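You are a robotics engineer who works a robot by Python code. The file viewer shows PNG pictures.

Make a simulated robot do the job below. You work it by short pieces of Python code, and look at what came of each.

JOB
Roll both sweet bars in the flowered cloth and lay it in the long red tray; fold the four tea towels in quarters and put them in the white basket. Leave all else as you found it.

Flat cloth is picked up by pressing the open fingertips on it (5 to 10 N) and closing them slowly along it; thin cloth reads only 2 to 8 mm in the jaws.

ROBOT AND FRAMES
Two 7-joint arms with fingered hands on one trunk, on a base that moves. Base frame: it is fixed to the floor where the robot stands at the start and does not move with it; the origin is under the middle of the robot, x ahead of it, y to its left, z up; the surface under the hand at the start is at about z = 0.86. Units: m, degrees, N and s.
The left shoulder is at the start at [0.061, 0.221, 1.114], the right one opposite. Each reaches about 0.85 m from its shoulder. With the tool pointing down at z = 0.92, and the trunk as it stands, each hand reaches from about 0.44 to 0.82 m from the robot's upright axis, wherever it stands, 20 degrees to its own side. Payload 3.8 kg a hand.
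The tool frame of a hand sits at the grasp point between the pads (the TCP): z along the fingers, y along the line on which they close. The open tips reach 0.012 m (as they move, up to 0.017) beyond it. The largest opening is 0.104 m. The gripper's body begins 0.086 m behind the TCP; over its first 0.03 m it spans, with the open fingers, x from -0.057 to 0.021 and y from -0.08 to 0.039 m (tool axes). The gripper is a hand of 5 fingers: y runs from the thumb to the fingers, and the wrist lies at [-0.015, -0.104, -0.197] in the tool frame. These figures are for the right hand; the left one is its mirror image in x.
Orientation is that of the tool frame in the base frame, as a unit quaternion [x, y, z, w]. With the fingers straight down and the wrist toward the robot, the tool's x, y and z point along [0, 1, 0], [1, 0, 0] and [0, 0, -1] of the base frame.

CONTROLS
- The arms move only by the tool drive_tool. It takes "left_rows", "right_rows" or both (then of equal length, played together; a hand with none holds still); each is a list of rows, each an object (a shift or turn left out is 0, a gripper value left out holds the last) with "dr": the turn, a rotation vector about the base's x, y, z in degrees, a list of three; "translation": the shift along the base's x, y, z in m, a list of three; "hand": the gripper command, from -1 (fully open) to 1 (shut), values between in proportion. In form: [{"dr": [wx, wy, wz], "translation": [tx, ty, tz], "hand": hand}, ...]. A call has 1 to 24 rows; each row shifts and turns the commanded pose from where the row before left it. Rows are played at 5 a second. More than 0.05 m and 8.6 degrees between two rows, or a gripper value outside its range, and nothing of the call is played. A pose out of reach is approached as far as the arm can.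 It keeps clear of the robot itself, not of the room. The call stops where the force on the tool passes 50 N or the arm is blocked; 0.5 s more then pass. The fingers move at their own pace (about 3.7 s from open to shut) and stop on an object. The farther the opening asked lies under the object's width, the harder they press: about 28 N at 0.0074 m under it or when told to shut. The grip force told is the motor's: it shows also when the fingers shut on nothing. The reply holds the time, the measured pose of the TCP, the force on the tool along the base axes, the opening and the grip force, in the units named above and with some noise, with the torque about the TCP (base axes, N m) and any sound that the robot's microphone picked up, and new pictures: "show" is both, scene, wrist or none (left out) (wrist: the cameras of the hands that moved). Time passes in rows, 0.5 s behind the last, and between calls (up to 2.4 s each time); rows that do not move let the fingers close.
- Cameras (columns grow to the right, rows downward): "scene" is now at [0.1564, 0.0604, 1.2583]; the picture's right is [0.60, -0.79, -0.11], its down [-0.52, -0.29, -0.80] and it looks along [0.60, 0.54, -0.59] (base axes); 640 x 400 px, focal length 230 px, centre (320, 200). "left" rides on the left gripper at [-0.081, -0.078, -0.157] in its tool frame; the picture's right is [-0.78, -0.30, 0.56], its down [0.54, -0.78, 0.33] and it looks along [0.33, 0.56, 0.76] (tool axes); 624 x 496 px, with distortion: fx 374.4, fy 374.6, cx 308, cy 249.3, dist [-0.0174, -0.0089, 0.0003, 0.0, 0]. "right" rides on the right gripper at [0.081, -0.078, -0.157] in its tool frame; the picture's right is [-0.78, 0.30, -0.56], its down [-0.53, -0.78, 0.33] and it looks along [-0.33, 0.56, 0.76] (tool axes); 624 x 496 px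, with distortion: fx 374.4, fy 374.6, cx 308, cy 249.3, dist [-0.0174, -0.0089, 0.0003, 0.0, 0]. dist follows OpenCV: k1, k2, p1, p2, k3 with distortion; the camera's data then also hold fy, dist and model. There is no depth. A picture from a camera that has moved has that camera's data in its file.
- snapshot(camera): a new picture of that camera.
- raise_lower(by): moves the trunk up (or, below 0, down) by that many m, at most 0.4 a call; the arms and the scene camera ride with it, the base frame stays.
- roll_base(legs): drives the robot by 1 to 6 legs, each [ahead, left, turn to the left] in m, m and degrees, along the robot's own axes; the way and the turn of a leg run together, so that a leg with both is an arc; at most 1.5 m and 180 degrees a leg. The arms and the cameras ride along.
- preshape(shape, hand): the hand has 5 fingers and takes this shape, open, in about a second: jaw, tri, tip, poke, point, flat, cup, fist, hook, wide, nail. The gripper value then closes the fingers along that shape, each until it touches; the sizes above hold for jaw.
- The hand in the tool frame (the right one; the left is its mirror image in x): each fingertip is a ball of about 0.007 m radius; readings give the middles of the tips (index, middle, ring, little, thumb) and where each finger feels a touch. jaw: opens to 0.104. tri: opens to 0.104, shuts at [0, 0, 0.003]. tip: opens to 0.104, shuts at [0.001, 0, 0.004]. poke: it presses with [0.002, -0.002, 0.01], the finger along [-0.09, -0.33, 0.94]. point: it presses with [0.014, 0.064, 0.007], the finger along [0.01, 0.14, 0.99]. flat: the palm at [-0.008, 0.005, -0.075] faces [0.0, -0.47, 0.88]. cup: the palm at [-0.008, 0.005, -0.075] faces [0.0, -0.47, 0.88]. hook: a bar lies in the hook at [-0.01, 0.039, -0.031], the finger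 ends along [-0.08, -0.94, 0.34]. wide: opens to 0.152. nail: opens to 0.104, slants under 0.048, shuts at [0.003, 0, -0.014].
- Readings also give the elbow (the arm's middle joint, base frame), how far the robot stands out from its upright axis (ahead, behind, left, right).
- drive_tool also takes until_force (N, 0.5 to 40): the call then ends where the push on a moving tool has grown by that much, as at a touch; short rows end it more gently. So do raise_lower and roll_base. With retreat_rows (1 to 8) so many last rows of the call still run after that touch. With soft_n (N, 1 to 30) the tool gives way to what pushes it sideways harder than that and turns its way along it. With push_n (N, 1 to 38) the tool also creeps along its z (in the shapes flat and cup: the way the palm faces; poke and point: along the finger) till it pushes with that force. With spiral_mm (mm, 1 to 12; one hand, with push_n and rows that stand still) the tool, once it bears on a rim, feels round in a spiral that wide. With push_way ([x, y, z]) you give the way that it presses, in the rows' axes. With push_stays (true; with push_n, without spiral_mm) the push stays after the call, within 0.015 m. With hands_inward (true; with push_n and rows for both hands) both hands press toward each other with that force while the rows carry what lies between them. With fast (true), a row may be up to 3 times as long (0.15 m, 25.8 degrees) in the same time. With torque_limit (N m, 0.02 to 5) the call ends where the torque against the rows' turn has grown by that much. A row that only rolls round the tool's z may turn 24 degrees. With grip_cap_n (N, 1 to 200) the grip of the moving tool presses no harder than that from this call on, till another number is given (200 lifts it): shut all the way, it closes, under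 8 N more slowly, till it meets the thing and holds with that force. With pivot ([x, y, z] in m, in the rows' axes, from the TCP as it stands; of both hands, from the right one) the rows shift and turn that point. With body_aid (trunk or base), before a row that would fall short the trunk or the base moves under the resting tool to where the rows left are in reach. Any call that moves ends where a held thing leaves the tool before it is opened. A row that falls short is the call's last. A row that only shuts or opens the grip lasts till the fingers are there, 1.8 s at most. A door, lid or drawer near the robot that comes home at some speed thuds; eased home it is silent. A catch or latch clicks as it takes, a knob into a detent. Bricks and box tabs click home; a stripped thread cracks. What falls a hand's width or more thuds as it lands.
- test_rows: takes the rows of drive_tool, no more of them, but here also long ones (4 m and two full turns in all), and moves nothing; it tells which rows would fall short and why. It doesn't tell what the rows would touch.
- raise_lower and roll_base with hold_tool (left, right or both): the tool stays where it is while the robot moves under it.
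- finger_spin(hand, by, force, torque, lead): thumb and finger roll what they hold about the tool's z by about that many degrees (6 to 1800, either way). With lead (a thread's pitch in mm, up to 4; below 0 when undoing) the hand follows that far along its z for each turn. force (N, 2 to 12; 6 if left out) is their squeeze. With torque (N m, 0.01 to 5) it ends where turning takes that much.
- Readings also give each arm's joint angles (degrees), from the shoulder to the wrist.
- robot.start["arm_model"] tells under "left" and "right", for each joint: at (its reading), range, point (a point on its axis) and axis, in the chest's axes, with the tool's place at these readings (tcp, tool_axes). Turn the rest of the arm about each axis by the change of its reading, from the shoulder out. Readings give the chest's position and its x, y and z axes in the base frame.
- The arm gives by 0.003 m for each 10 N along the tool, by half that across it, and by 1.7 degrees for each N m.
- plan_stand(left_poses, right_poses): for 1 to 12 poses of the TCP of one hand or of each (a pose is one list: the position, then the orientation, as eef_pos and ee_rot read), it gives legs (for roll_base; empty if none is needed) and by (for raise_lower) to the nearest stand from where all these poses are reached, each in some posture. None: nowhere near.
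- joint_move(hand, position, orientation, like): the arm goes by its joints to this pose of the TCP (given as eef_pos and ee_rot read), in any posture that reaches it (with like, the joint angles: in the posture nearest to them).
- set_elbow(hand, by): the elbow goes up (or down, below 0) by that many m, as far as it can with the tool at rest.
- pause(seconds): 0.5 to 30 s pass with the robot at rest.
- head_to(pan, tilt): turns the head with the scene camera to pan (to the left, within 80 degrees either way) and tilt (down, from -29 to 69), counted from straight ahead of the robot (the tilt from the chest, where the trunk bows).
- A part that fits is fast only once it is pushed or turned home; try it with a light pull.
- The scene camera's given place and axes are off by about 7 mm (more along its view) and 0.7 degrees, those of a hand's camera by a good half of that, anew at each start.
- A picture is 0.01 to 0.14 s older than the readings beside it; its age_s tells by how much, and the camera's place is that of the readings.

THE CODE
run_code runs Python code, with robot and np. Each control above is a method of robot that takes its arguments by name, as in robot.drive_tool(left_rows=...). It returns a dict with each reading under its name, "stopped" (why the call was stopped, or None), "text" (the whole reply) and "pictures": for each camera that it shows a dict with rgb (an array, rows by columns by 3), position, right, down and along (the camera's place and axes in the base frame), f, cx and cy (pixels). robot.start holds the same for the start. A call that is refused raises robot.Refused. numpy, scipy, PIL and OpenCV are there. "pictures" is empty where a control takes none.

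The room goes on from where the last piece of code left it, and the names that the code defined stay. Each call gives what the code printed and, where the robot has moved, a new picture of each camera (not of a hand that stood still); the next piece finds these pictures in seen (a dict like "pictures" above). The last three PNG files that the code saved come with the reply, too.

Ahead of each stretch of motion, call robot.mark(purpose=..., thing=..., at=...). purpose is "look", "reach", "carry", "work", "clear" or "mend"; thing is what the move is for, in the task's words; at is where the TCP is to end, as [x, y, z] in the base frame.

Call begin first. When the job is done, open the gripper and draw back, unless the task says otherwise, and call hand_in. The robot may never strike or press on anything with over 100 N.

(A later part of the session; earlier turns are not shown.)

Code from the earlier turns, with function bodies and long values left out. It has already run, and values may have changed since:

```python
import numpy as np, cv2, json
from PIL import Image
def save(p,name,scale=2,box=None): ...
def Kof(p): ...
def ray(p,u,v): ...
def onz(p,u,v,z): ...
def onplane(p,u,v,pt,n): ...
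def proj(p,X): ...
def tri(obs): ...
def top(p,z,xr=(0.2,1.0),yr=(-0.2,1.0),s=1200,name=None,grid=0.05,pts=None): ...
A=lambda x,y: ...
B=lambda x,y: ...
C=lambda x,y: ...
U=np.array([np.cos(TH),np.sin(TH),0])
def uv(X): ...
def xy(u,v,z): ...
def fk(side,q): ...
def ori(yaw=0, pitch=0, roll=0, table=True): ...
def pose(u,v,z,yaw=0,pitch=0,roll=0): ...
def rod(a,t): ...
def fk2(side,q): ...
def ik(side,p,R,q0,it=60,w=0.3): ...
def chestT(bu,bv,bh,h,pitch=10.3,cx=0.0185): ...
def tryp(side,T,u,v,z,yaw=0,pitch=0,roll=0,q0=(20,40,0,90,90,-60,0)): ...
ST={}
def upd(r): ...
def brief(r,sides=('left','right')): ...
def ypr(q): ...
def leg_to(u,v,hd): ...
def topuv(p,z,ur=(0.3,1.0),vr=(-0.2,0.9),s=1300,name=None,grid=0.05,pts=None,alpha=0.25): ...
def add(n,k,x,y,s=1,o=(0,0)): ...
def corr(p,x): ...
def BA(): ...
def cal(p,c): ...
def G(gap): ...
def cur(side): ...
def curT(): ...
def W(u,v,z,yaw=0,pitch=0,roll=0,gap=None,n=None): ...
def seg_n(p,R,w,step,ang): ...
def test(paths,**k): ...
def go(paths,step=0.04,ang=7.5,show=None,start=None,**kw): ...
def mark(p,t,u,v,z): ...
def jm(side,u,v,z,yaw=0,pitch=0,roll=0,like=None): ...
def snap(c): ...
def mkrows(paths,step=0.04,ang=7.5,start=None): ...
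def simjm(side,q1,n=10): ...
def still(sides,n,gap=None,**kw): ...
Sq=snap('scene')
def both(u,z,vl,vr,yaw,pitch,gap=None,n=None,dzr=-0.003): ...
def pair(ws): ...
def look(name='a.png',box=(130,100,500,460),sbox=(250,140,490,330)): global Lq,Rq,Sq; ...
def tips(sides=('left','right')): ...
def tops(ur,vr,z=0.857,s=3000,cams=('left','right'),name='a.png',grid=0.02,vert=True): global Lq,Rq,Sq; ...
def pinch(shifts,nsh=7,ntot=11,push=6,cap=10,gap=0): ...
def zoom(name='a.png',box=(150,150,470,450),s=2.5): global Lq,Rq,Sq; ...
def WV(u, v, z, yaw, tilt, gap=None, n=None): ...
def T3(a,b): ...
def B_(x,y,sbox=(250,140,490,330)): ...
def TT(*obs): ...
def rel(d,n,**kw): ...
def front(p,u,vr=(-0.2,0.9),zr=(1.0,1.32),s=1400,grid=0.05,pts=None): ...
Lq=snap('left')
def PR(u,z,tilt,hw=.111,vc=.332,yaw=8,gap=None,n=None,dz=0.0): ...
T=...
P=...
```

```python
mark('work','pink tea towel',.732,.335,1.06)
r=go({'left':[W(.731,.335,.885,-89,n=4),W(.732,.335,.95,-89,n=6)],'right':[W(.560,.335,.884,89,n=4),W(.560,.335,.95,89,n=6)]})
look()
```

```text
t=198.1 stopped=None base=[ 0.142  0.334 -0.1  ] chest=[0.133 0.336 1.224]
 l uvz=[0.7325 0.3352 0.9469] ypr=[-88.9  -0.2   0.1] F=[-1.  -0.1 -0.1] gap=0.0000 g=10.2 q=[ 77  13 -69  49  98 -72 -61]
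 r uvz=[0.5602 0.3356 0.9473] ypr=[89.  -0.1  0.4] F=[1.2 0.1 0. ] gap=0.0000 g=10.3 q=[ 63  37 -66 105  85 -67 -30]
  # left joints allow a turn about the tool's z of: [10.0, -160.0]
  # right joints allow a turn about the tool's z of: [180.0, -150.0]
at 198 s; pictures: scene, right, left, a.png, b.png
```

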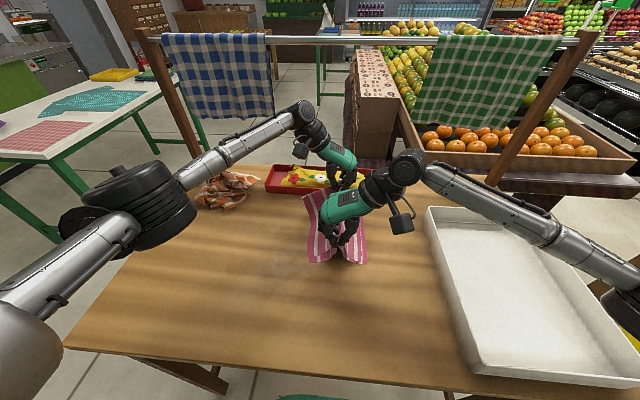

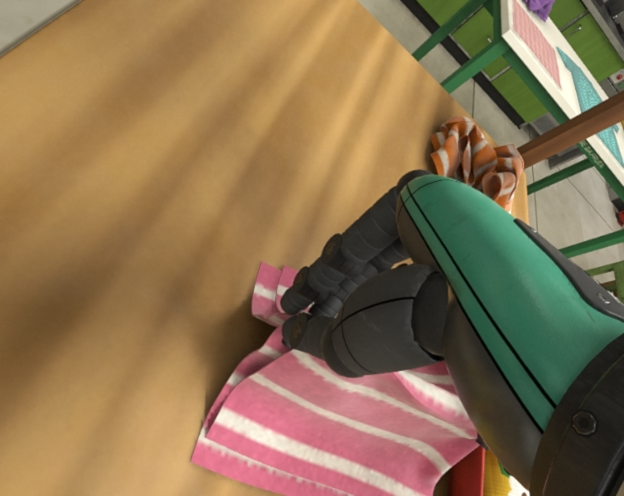

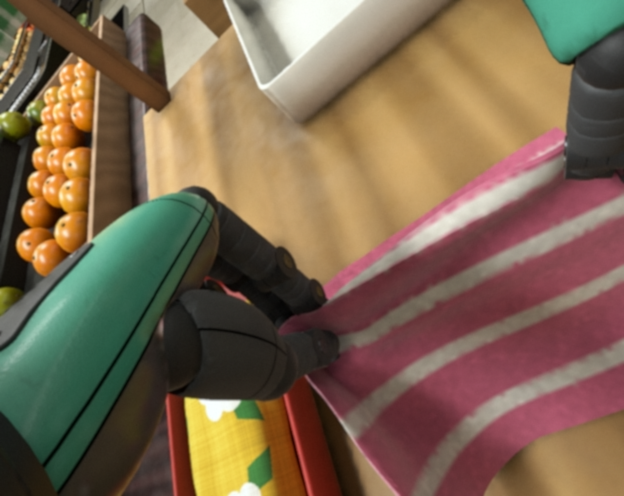

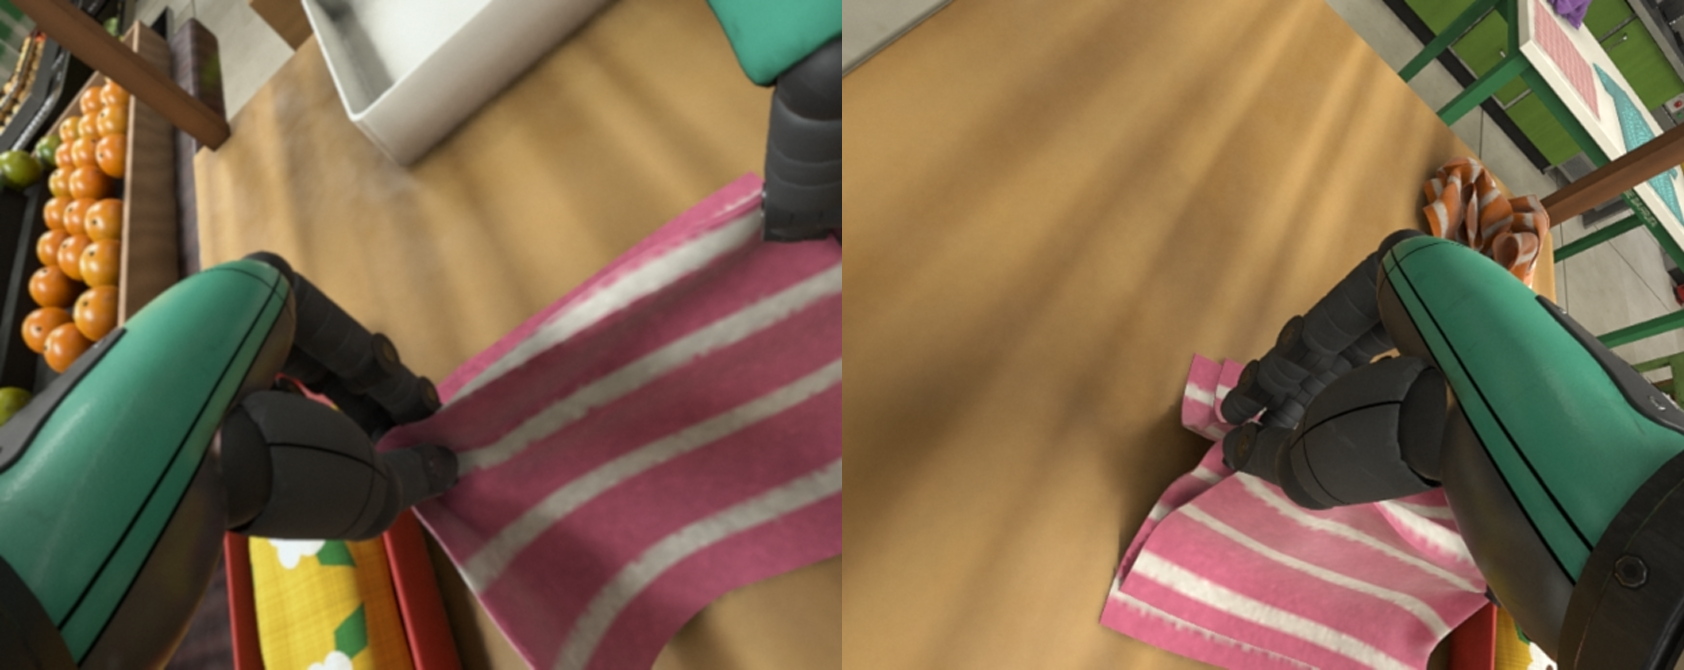

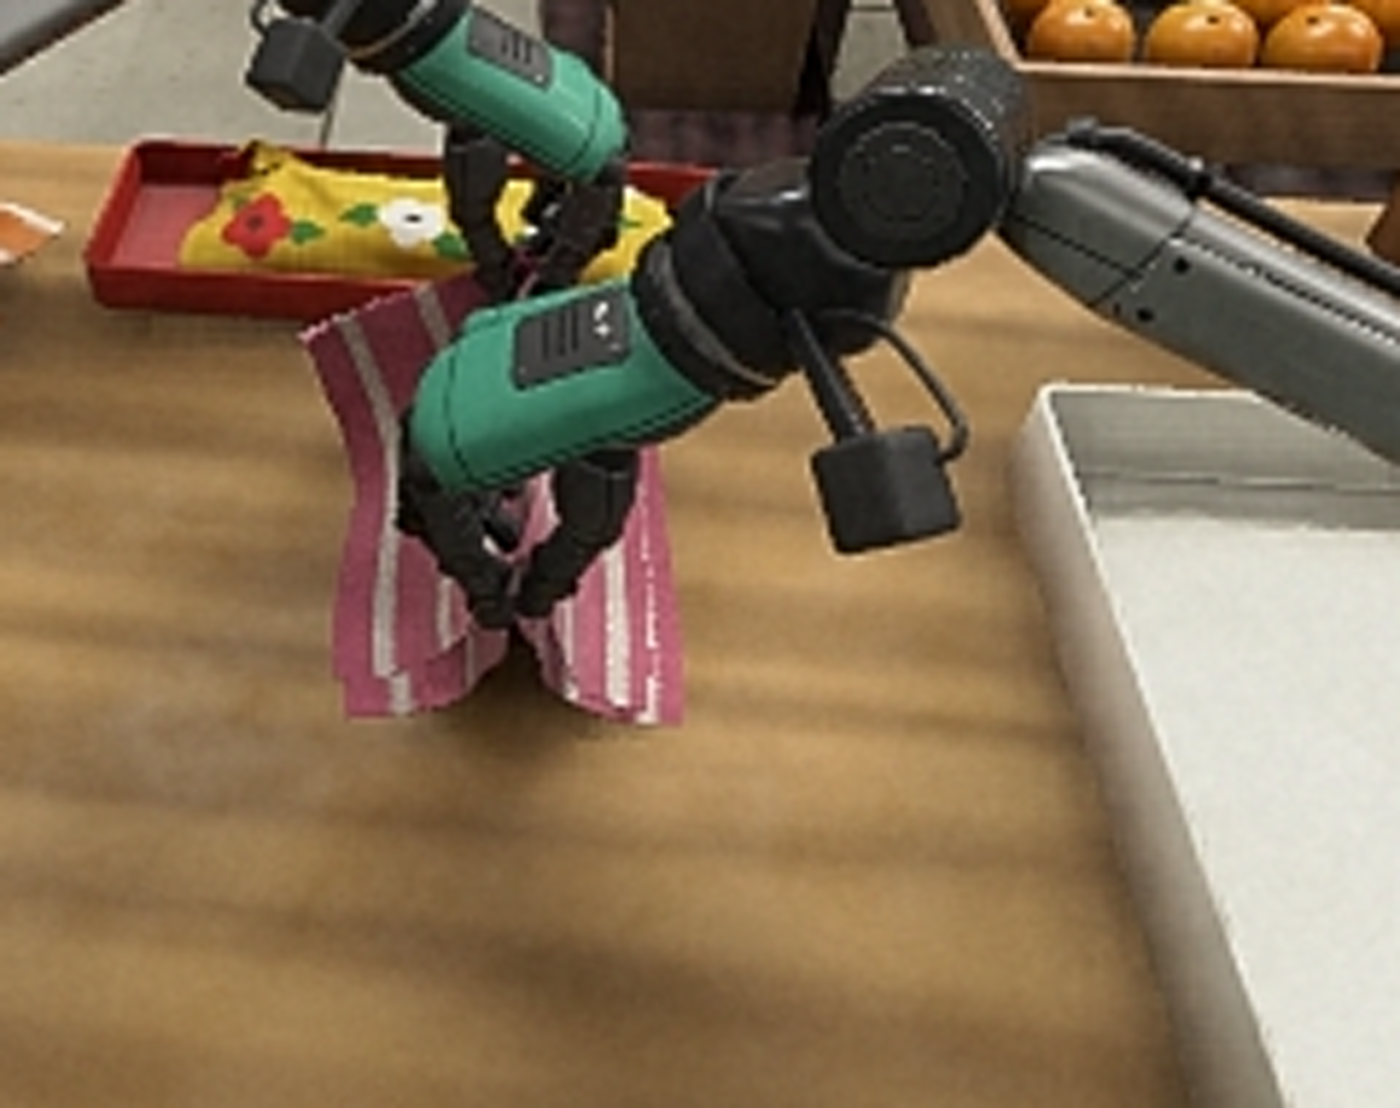

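```python
r=go({'left':[W(.732,.335,1.0,-89,n=3),W(.72,.335,1.065,-89,n=4)],'right':[W(.560,.335,1.0,89,n=3),W(.548,.335,1.065,89,n=4)]})
look(sbox=(230,100,470,290))
```

```text
t=200.2 stopped=None base=[ 0.142  0.334 -0.1  ] chest=[0.133 0.336 1.224]
 l uvz=[0.7204 0.3351 1.0653] ypr=[-88.7   0.3  -0.3] F=[-1.5 -0.1 -0.4] gap=0.0000 g=10.0 q=[ 86  16 -66  56 101 -80 -51]
 r uvz=[0.5479 0.3356 1.065 ] ypr=[89.  -0.1  0.2] F=[ 1.1 -0.2 -0.1] gap=0.0000 g=10.3 q=[ 74  37 -60 109  93 -77 -22]
  # left joints allow a turn about the tool's z of: [20.0, -170.0]
  # right joints allow a turn about the tool's z of: [210.0, -150.0]
at 201 s; pictures: scene, right, left, a.png, b.png
```

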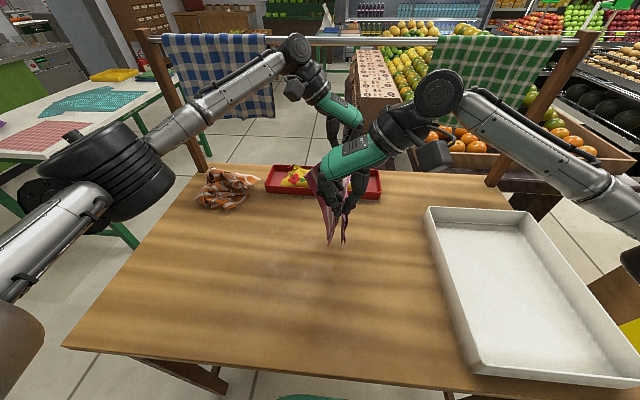

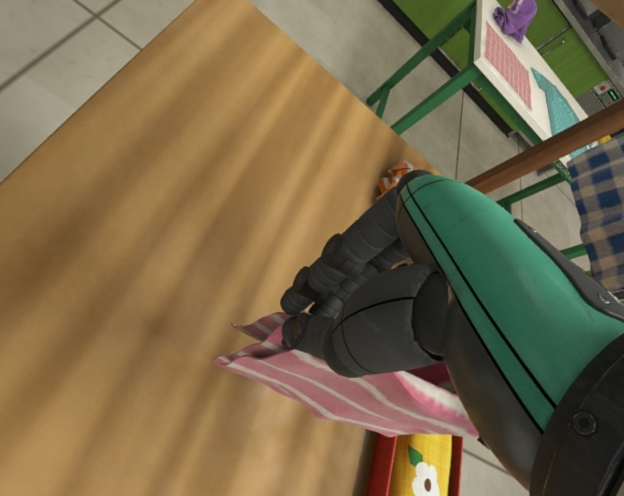

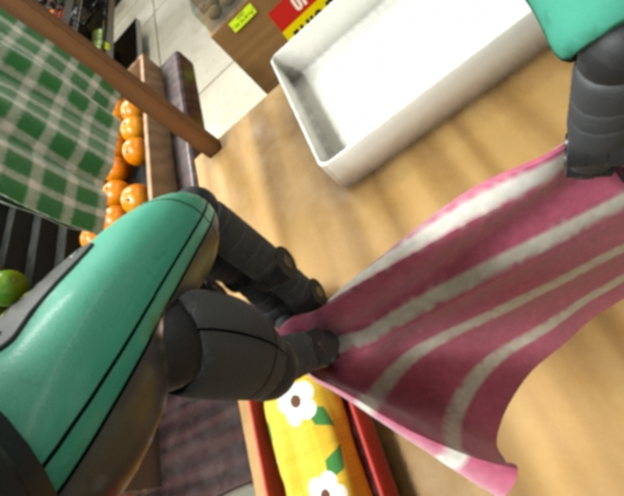

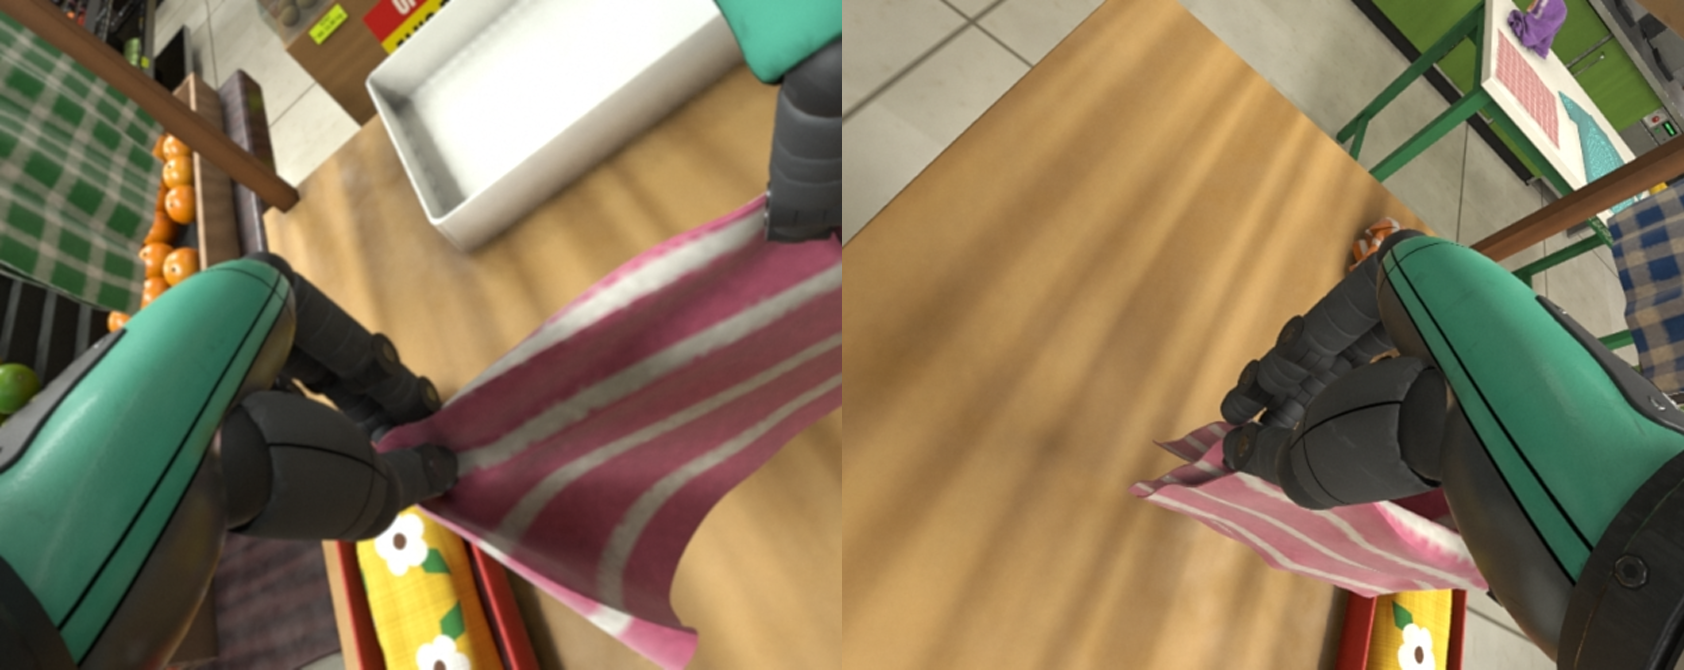

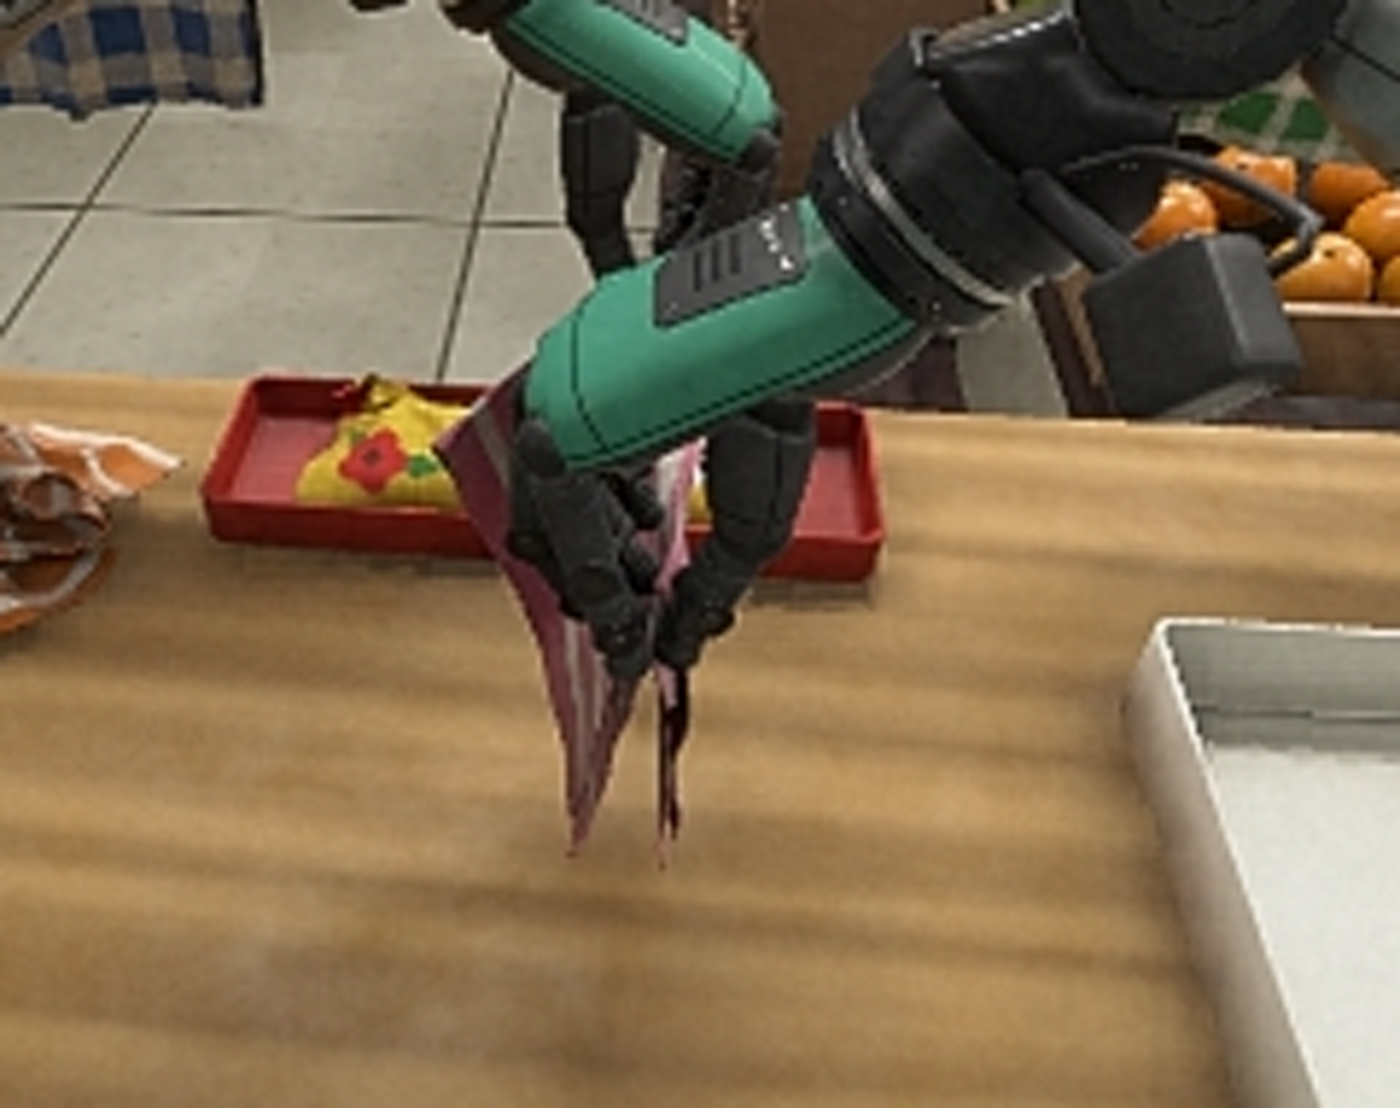

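```python
save(Lq,'a.png',3.5,(150,0,450,200))
save(Sq,'b.png',5,(420,100,640,400))
print(ST['stands out'])
for px in [(268,93),(240,60),(215,25)]:
    print(px,uv(onz(Lq,*px,0)))
for px in [(588,283),(615,310),(635,265)]:
    print(px,uv(onz(Sq,*px,0)),uv(onz(Sq,*px,0.7)))
T=chestT(0.095,0.03,0,0.1,10.3,-0.009)
for v,z in ((.15,.99),(.05,.96),(-.075,.885)):
    tryp('left',T,.637,v,z,-89); tryp('right',T,.465,v,z,89)
```

```text
[0.64, 0.37, 0.35, 0.45]
(268, 93) [ 1.0794 -1.603   0.    ]
(240, 60) [ 1.1776 -2.1357  0.    ]
(215, 25) [ 1.2801 -2.8502  0.    ]
(588, 283) [ 1.0819 -1.2205  0.    ] [ 0.6594 -0.4168  0.7   ]
(615, 310) [ 0.9245 -1.2538  0.    ] [ 0.583  -0.4329  0.7   ]
(635, 265) [ 1.2417 -1.612   0.    ] [ 0.737  -0.6068  0.7   ]
l (0.637, 0.15, 0.99, -89, 0, 0) [ 78.  37. -59.  76.  99. -80. -56.] err 0.000 elbow [0.36 0.4  1.13]
r (0.465, 0.15, 0.99, 89, 0, 0) [ 78.  20. -72. 105.  78. -68. -10.] err 0.000 elbow [ 0.39 -0.26  1.12]
l (0.637, 0.05, 0.96, -89, 0, 0) [ 76.  24. -61.  72.  91. -75. -50.] err 0.000 elbow [0.38 0.34 1.11]
r (0.465, 0.05, 0.96, 89, 0, 0) [ 67.  37. -65. 115.  80. -69. -20.] err 0.000 elbow [ 0.34 -0.35  1.09]
l (0.637, -0.075, 0.885, -89, 0, 0) [ 74.   2. -65.  51.  84. -66. -52.] err 0.000 elbow [0.39 0.24 1.1 ]
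r (0.465, -0.075, 0.885, 89, 0, 0) [ 42.  53. -47. 117.  83. -68. -43.] err 0.000 elbow [ 0.24 -0.41  1.06]
at 201 s; pictures: a.png, b.png
```

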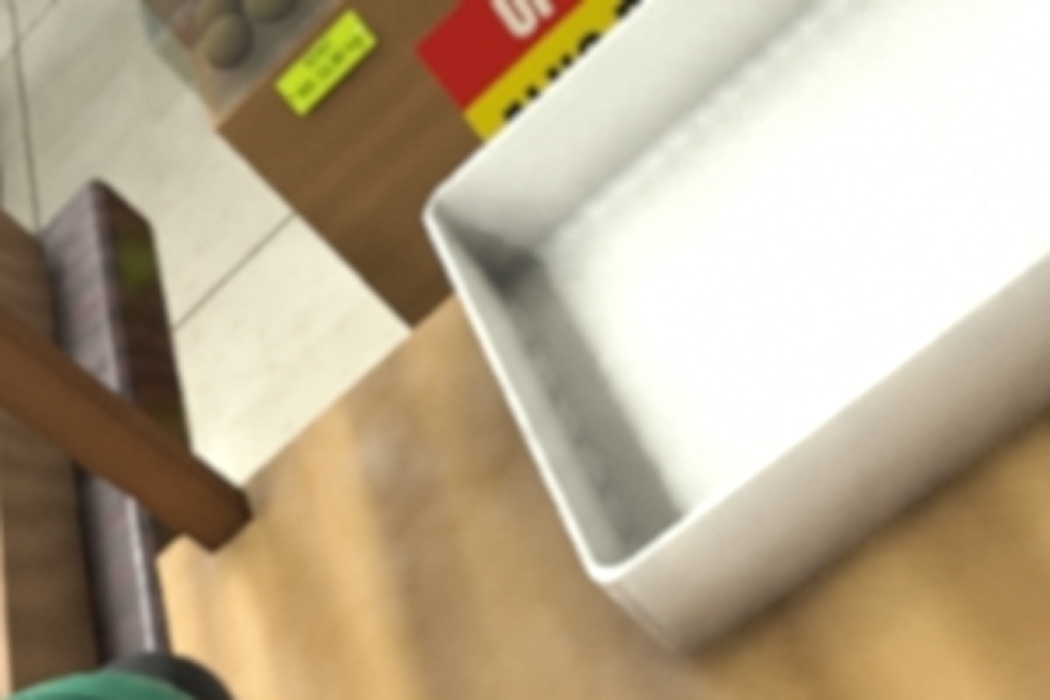

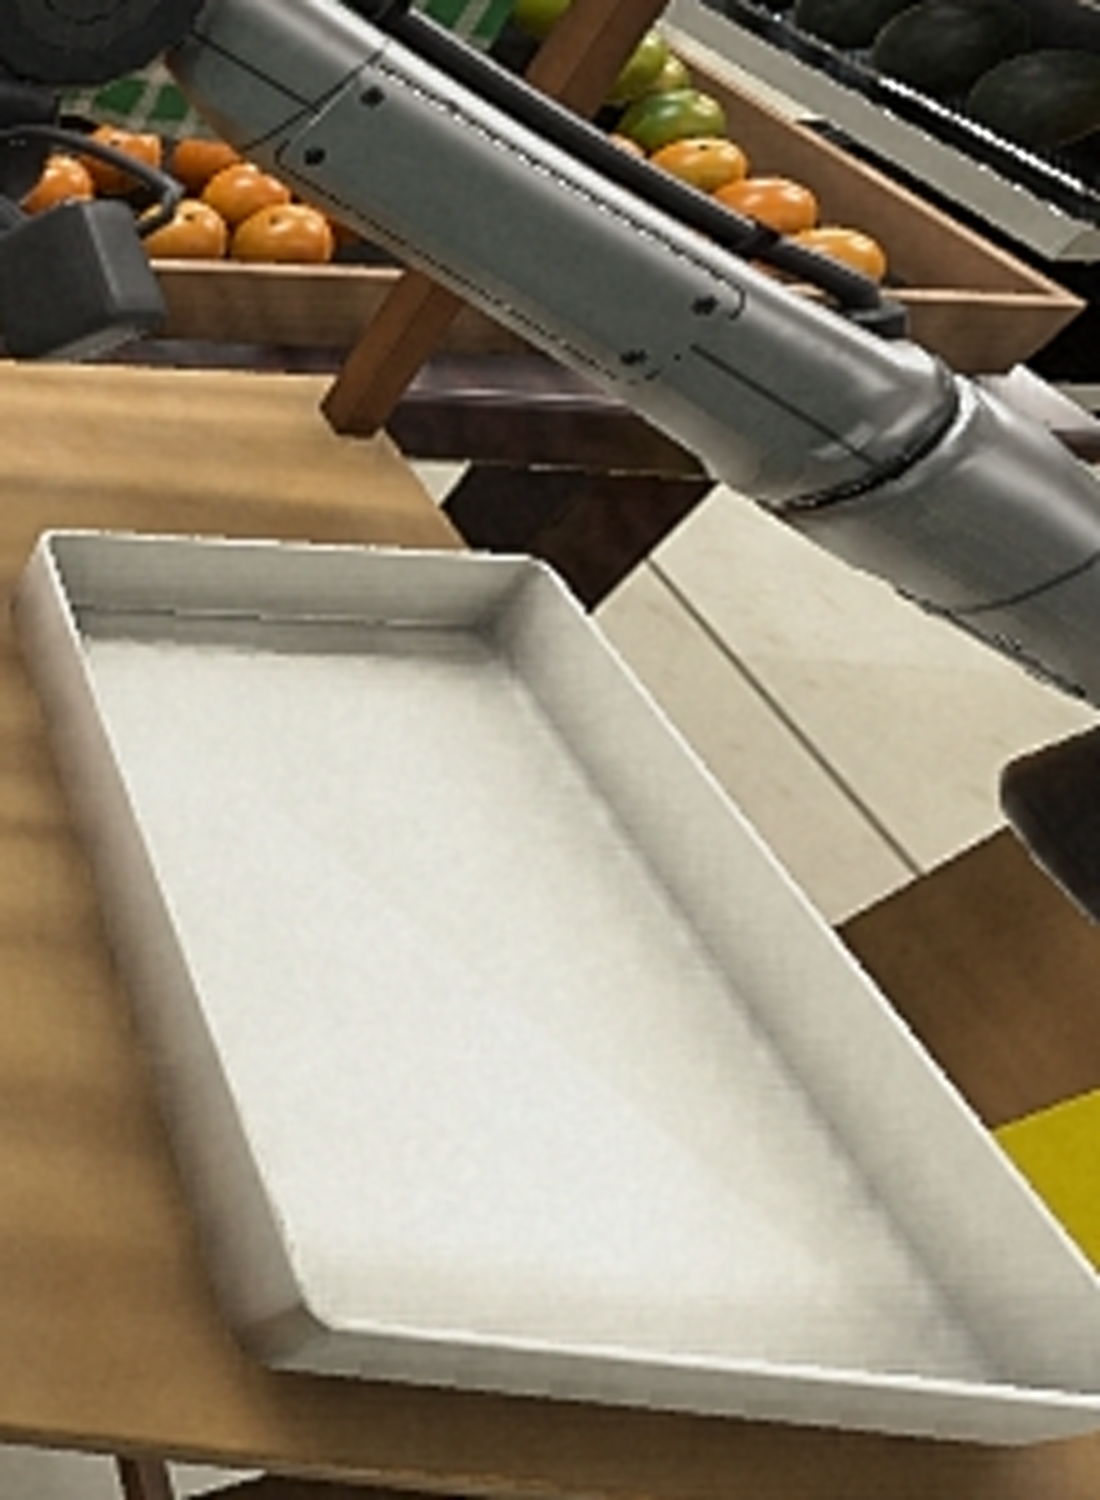

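```python
print(uv(onplane(Sq,*B_(662,868,(230,100,470,290)),xy(.545,0,0),U)),uv(onplane(Sq,*B_(572,858,(230,100,470,290)),xy(.545,0,0),U)))
mark('carry','pink tea towel',.637,-.075,.885)
r=go({'left':[W(.688,.335,.995,-89,n=4)],'right':[W(.516,.335,.995,89,n=4)]})
r=brief(robot.roll_base(legs=[[-0.047,-0.13,0],[0,-0.155,0]]))
look(sbox=(200,120,480,340))
```

```text
[0.545  0.3236 0.9477] [0.545  0.3564 0.9497]
t=202.5 stopped=None base=[ 0.142  0.334 -0.1  ] chest=[0.133 0.335 1.224]
 l uvz=[0.6884 0.3346 0.9944] ypr=[-88.9   0.2   0.1] F=[-1.1  0.1 -0.1] gap=0.0000 g=10.0 q=[ 78  23 -70  70  98 -72 -48]
 r uvz=[0.5159 0.3346 0.9945] ypr=[89.  -0.1 -0.1] F=[ 1.2 -0.   0.1] gap=0.0000 g=9.6 q=[ 65  41 -64 117  86 -70 -21]
  # left joints allow a turn about the tool's z of: [40.0, -190.0]
  # right joints allow a turn about the tool's z of: [170.0, -160.0]
t=205.4 stopped=None base=[0.097 0.057 0.1  ] chest=[0.086 0.058 1.224]
 l uvz=[0.6414 0.0598 0.994 ] ypr=[-88.5   0.4   0.1] F=[-1.3  0.4 -0.1] gap=0.0000 g=10.0 q=[ 78  23 -70  71  98 -72 -48]
 r uvz=[0.4689 0.0591 0.9948] ypr=[89.4 -0.2 -0.1] F=[ 0.9  0.5 -0.1] gap=0.0000 g=9.5 q=[ 65  41 -64 117  86 -70 -21]
at 206 s; pictures: scene, right, left, a.png, b.png
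```

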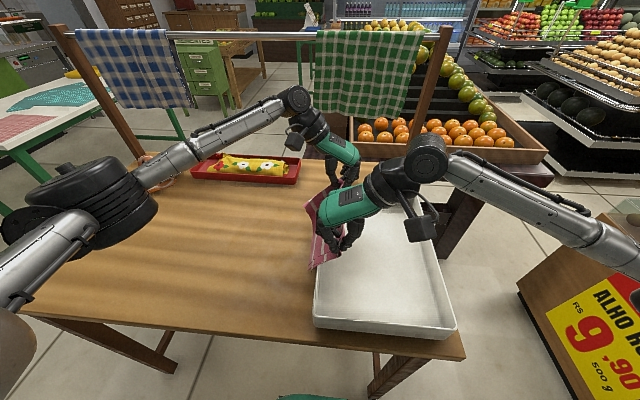

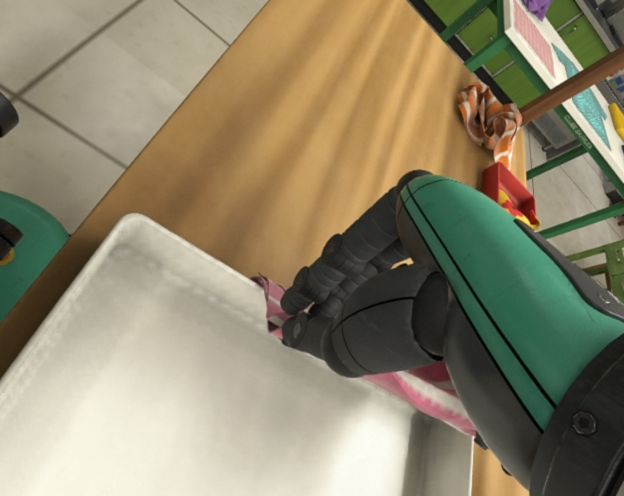

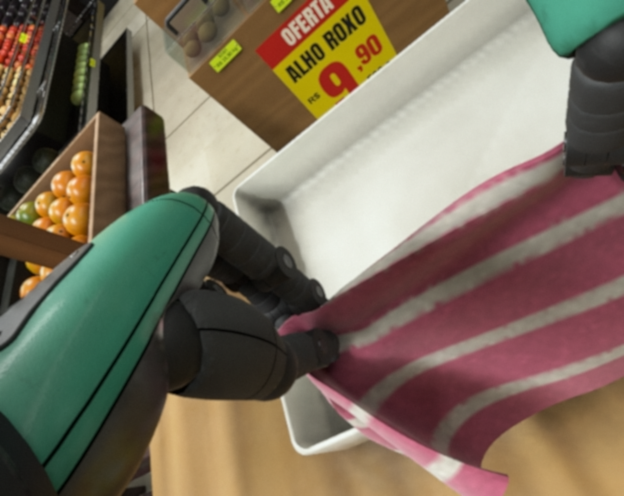

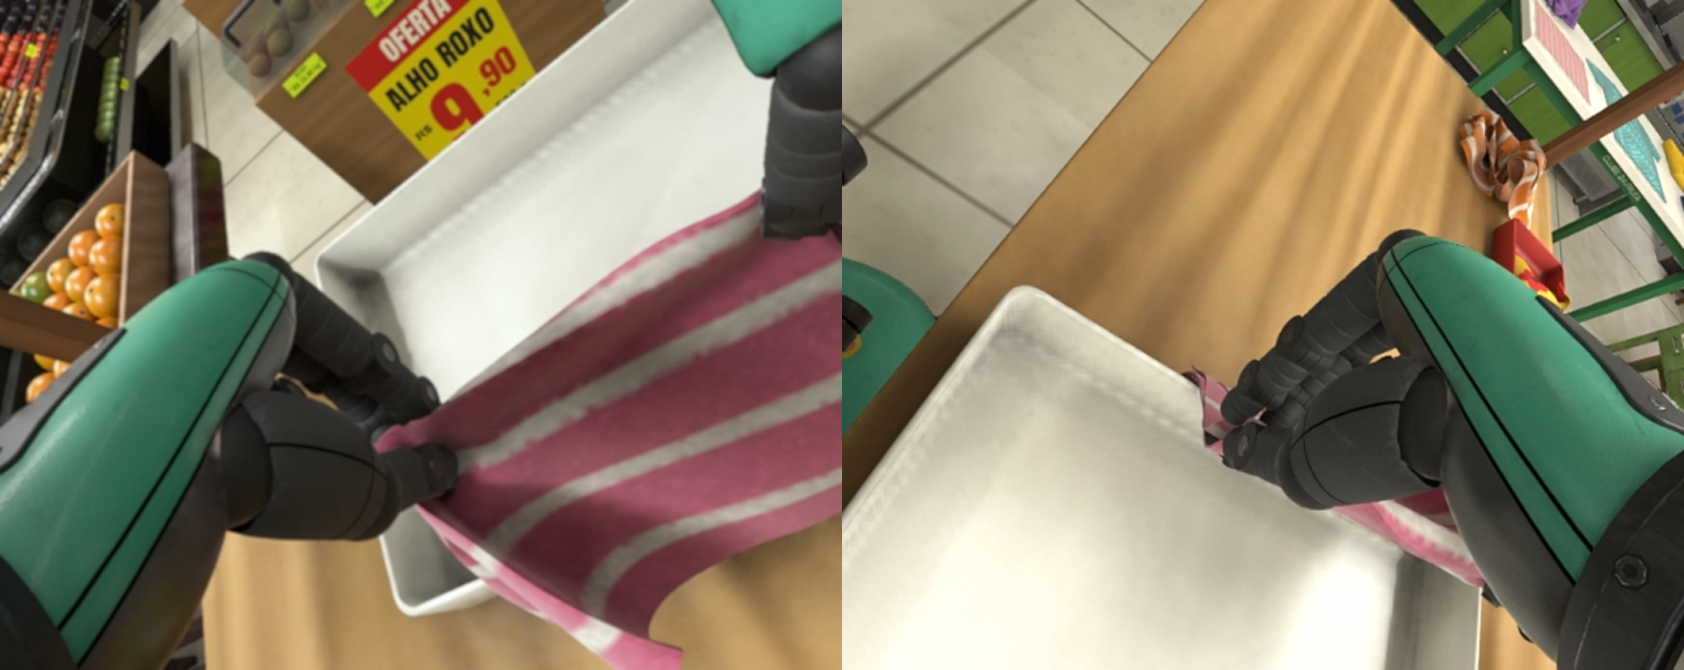

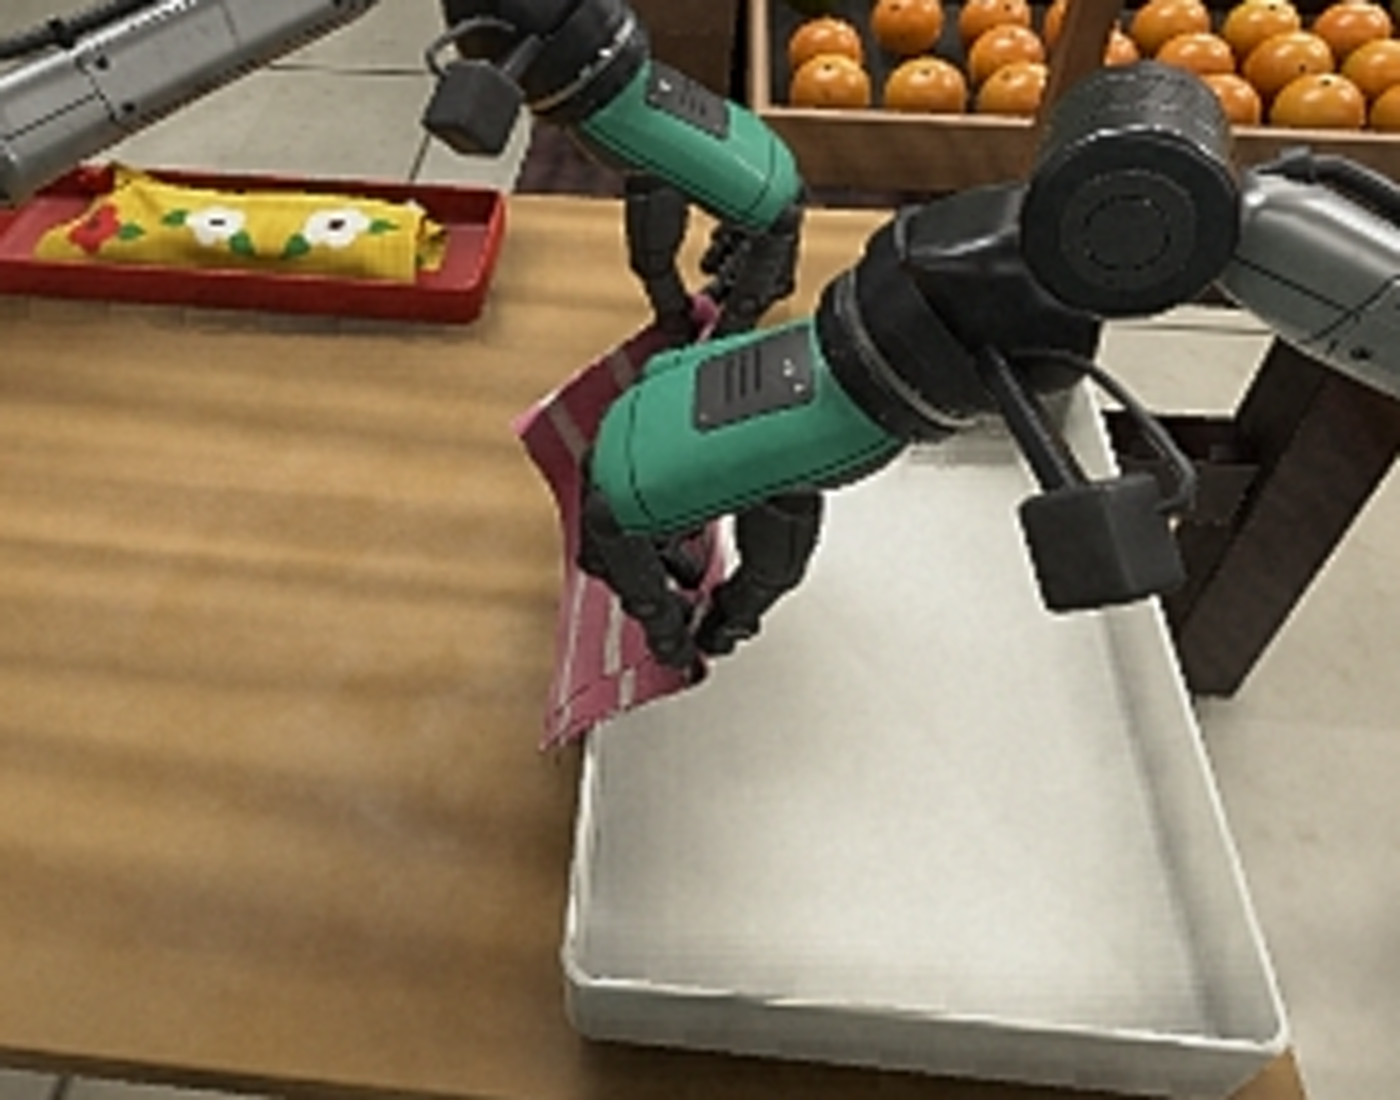

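```python
def FP(uL,uR,v,z,n=None,gap=None,yl=-89,yr=89,dv=0): return W(uL,v+dv,z,yl,gap=gap,n=n),W(uR,v,z,yr,gap=gap,n=n)
mark('carry','pink tea towel',.652,-.05,.886)
r=go(pair([FP(.646,.474,.04,.955,3),FP(.652,.48,.0,.915,3),FP(.652,.48,-.03,.896,3),FP(.652,.48,-.052,.887,3)]))
look(sbox=(240,140,480,340))
```

```text
t=209.0 stopped=None base=[0.097 0.057 0.1  ] chest=[0.086 0.055 1.224]
 l uvz=[ 0.6515 -0.0551  0.8868] ypr=[-89.1  -0.3   0. ] F=[-0.5  0.3  0.3] gap=0.0000 g=10.0 q=[ 73  -2 -72  41  93 -63 -57]
 r uvz=[ 0.4801 -0.056   0.8872] ypr=[89.  -0.1  0. ] F=[0.4 0.  0.2] gap=0.0000 g=10.3 q=[ 50  58 -63 113  91 -60 -45]
  # left joints allow a turn about the tool's z of: [10.0, -130.0]
  # right joints allow a turn about the tool's z of: [180.0, -160.0]
at 209 s; pictures: scene, right, left, a.png, b.png
```

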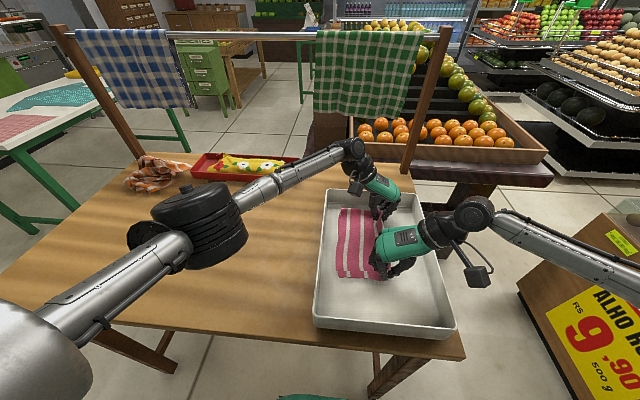

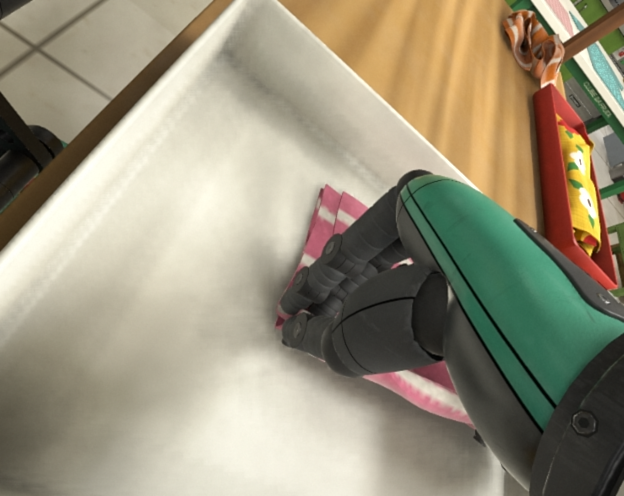

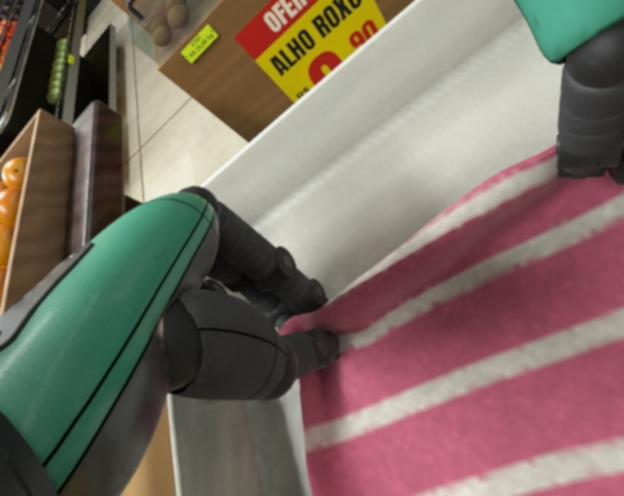

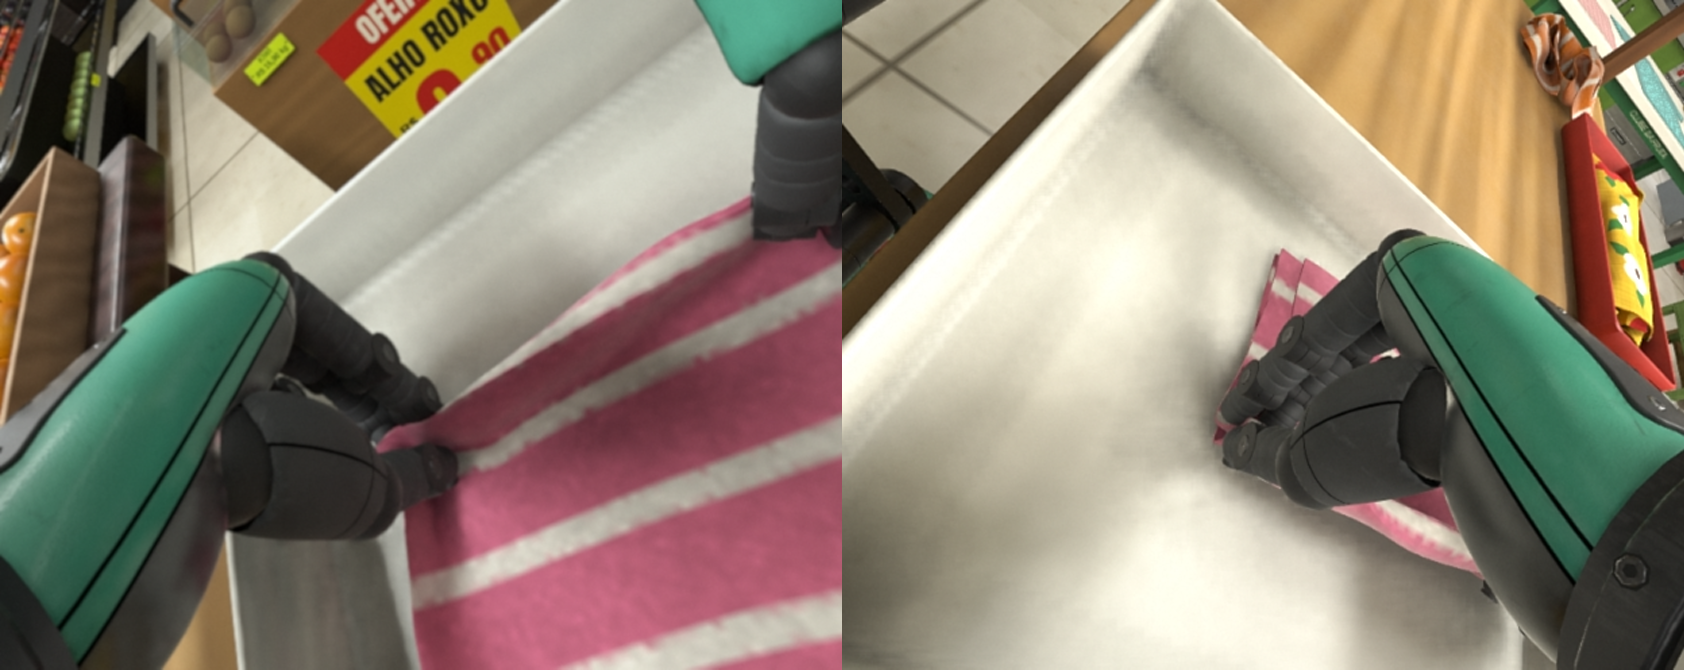

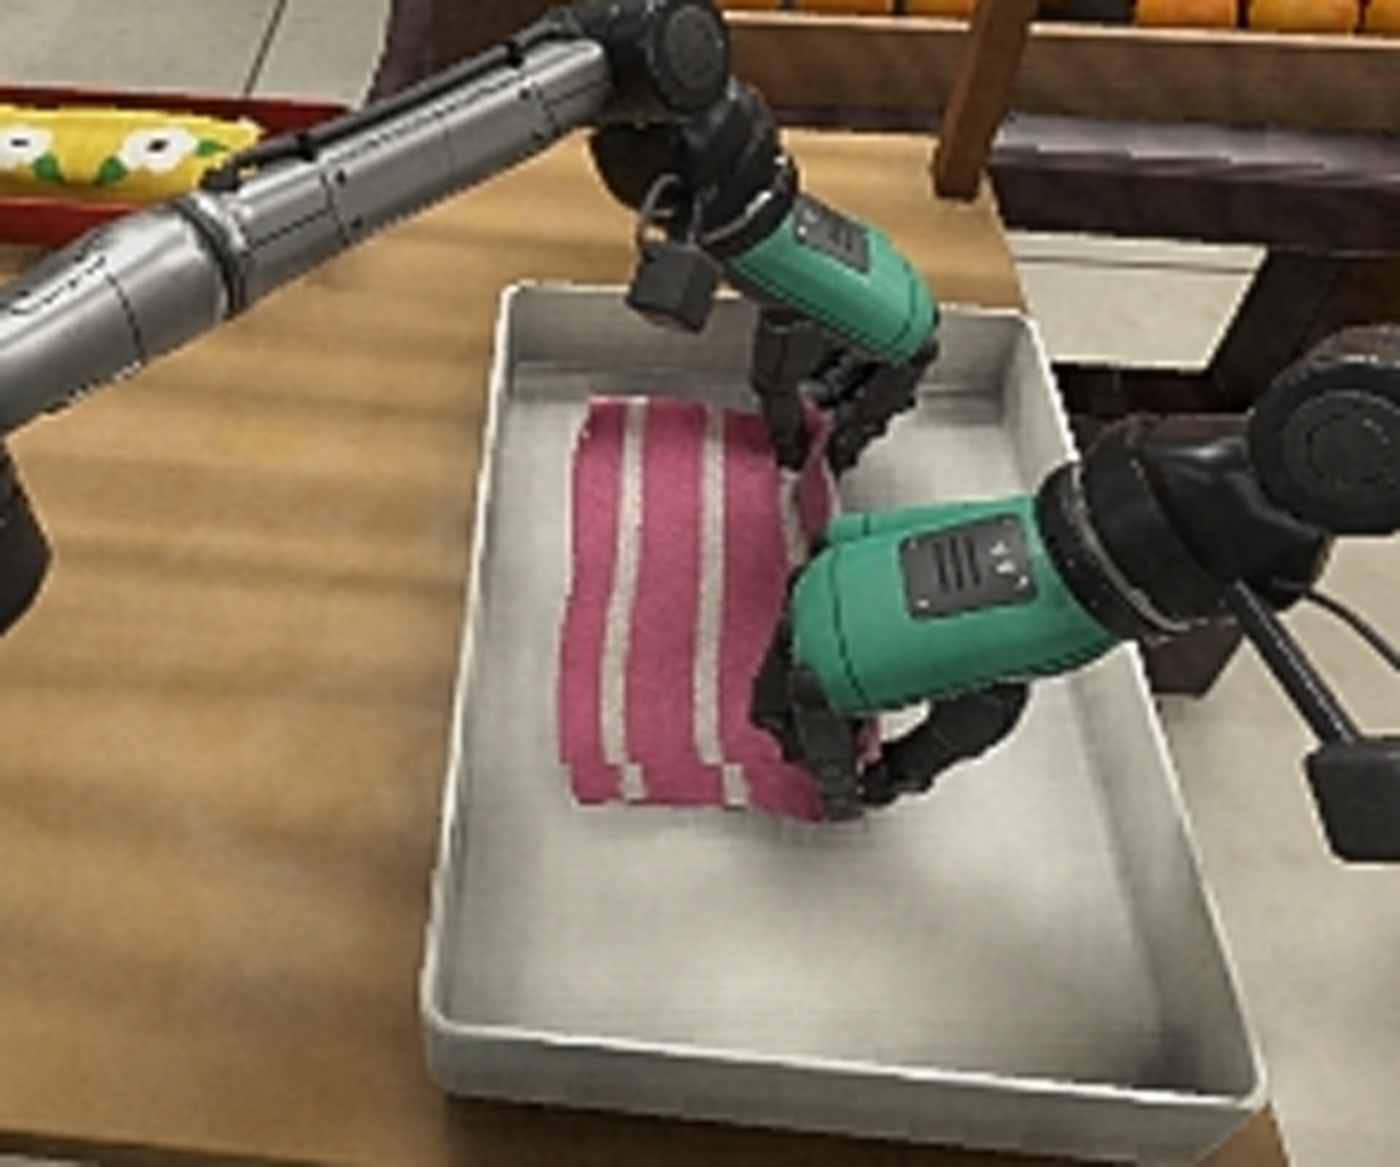

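```python
ims=[snap('scene') for i in range(6)]
Sq=dict(ims[0]); Sq['rgb']=np.mean([i['rgb'].astype(float) for i in ims],0).astype(np.uint8)
Image.fromarray(front(Sq,0.893,(-0.2,0.2),(1.0,1.32),s=3000,grid=0.02)).save('a.png')
save(Sq,'b.png',10,(300,20,440,130))
print(uv(np.array(Sq['position'])))
T=curT()
for tilt in (30,35,40):
    for s,v,yaw in (('left',.121,-8),('right',-.096,8)):
        w=WV(.901,v,1.2625,yaw,tilt); c,Rc=T
        q,e,pts=ik(s,Rc.T@(w['p']-c),Rc.T@w['R'].as_matrix(),(20,40,0,90,90,-60,0)); print(tilt,s,np.round(q),round(e,3))
```

```text
[0.2143 0.0618 1.3598]
30 left [107.  -7. -66.  11.  53. -42.  13.] 0.001
30 right [ 98.  10. -49.  33.  41. -49.  10.] 0.0
35 left [ 98.   3. -57.  34.  33. -45.  24.] 0.0
35 right [ 93.  14. -48.  44.  35. -47.  15.] 0.0
40 left [ 94.   6. -56.  43.  25. -44.  30.] 0.0
40 right [ 88.  16. -46.  51.  29. -45.  19.] 0.0
at 209 s; pictures: a.png, b.png
```

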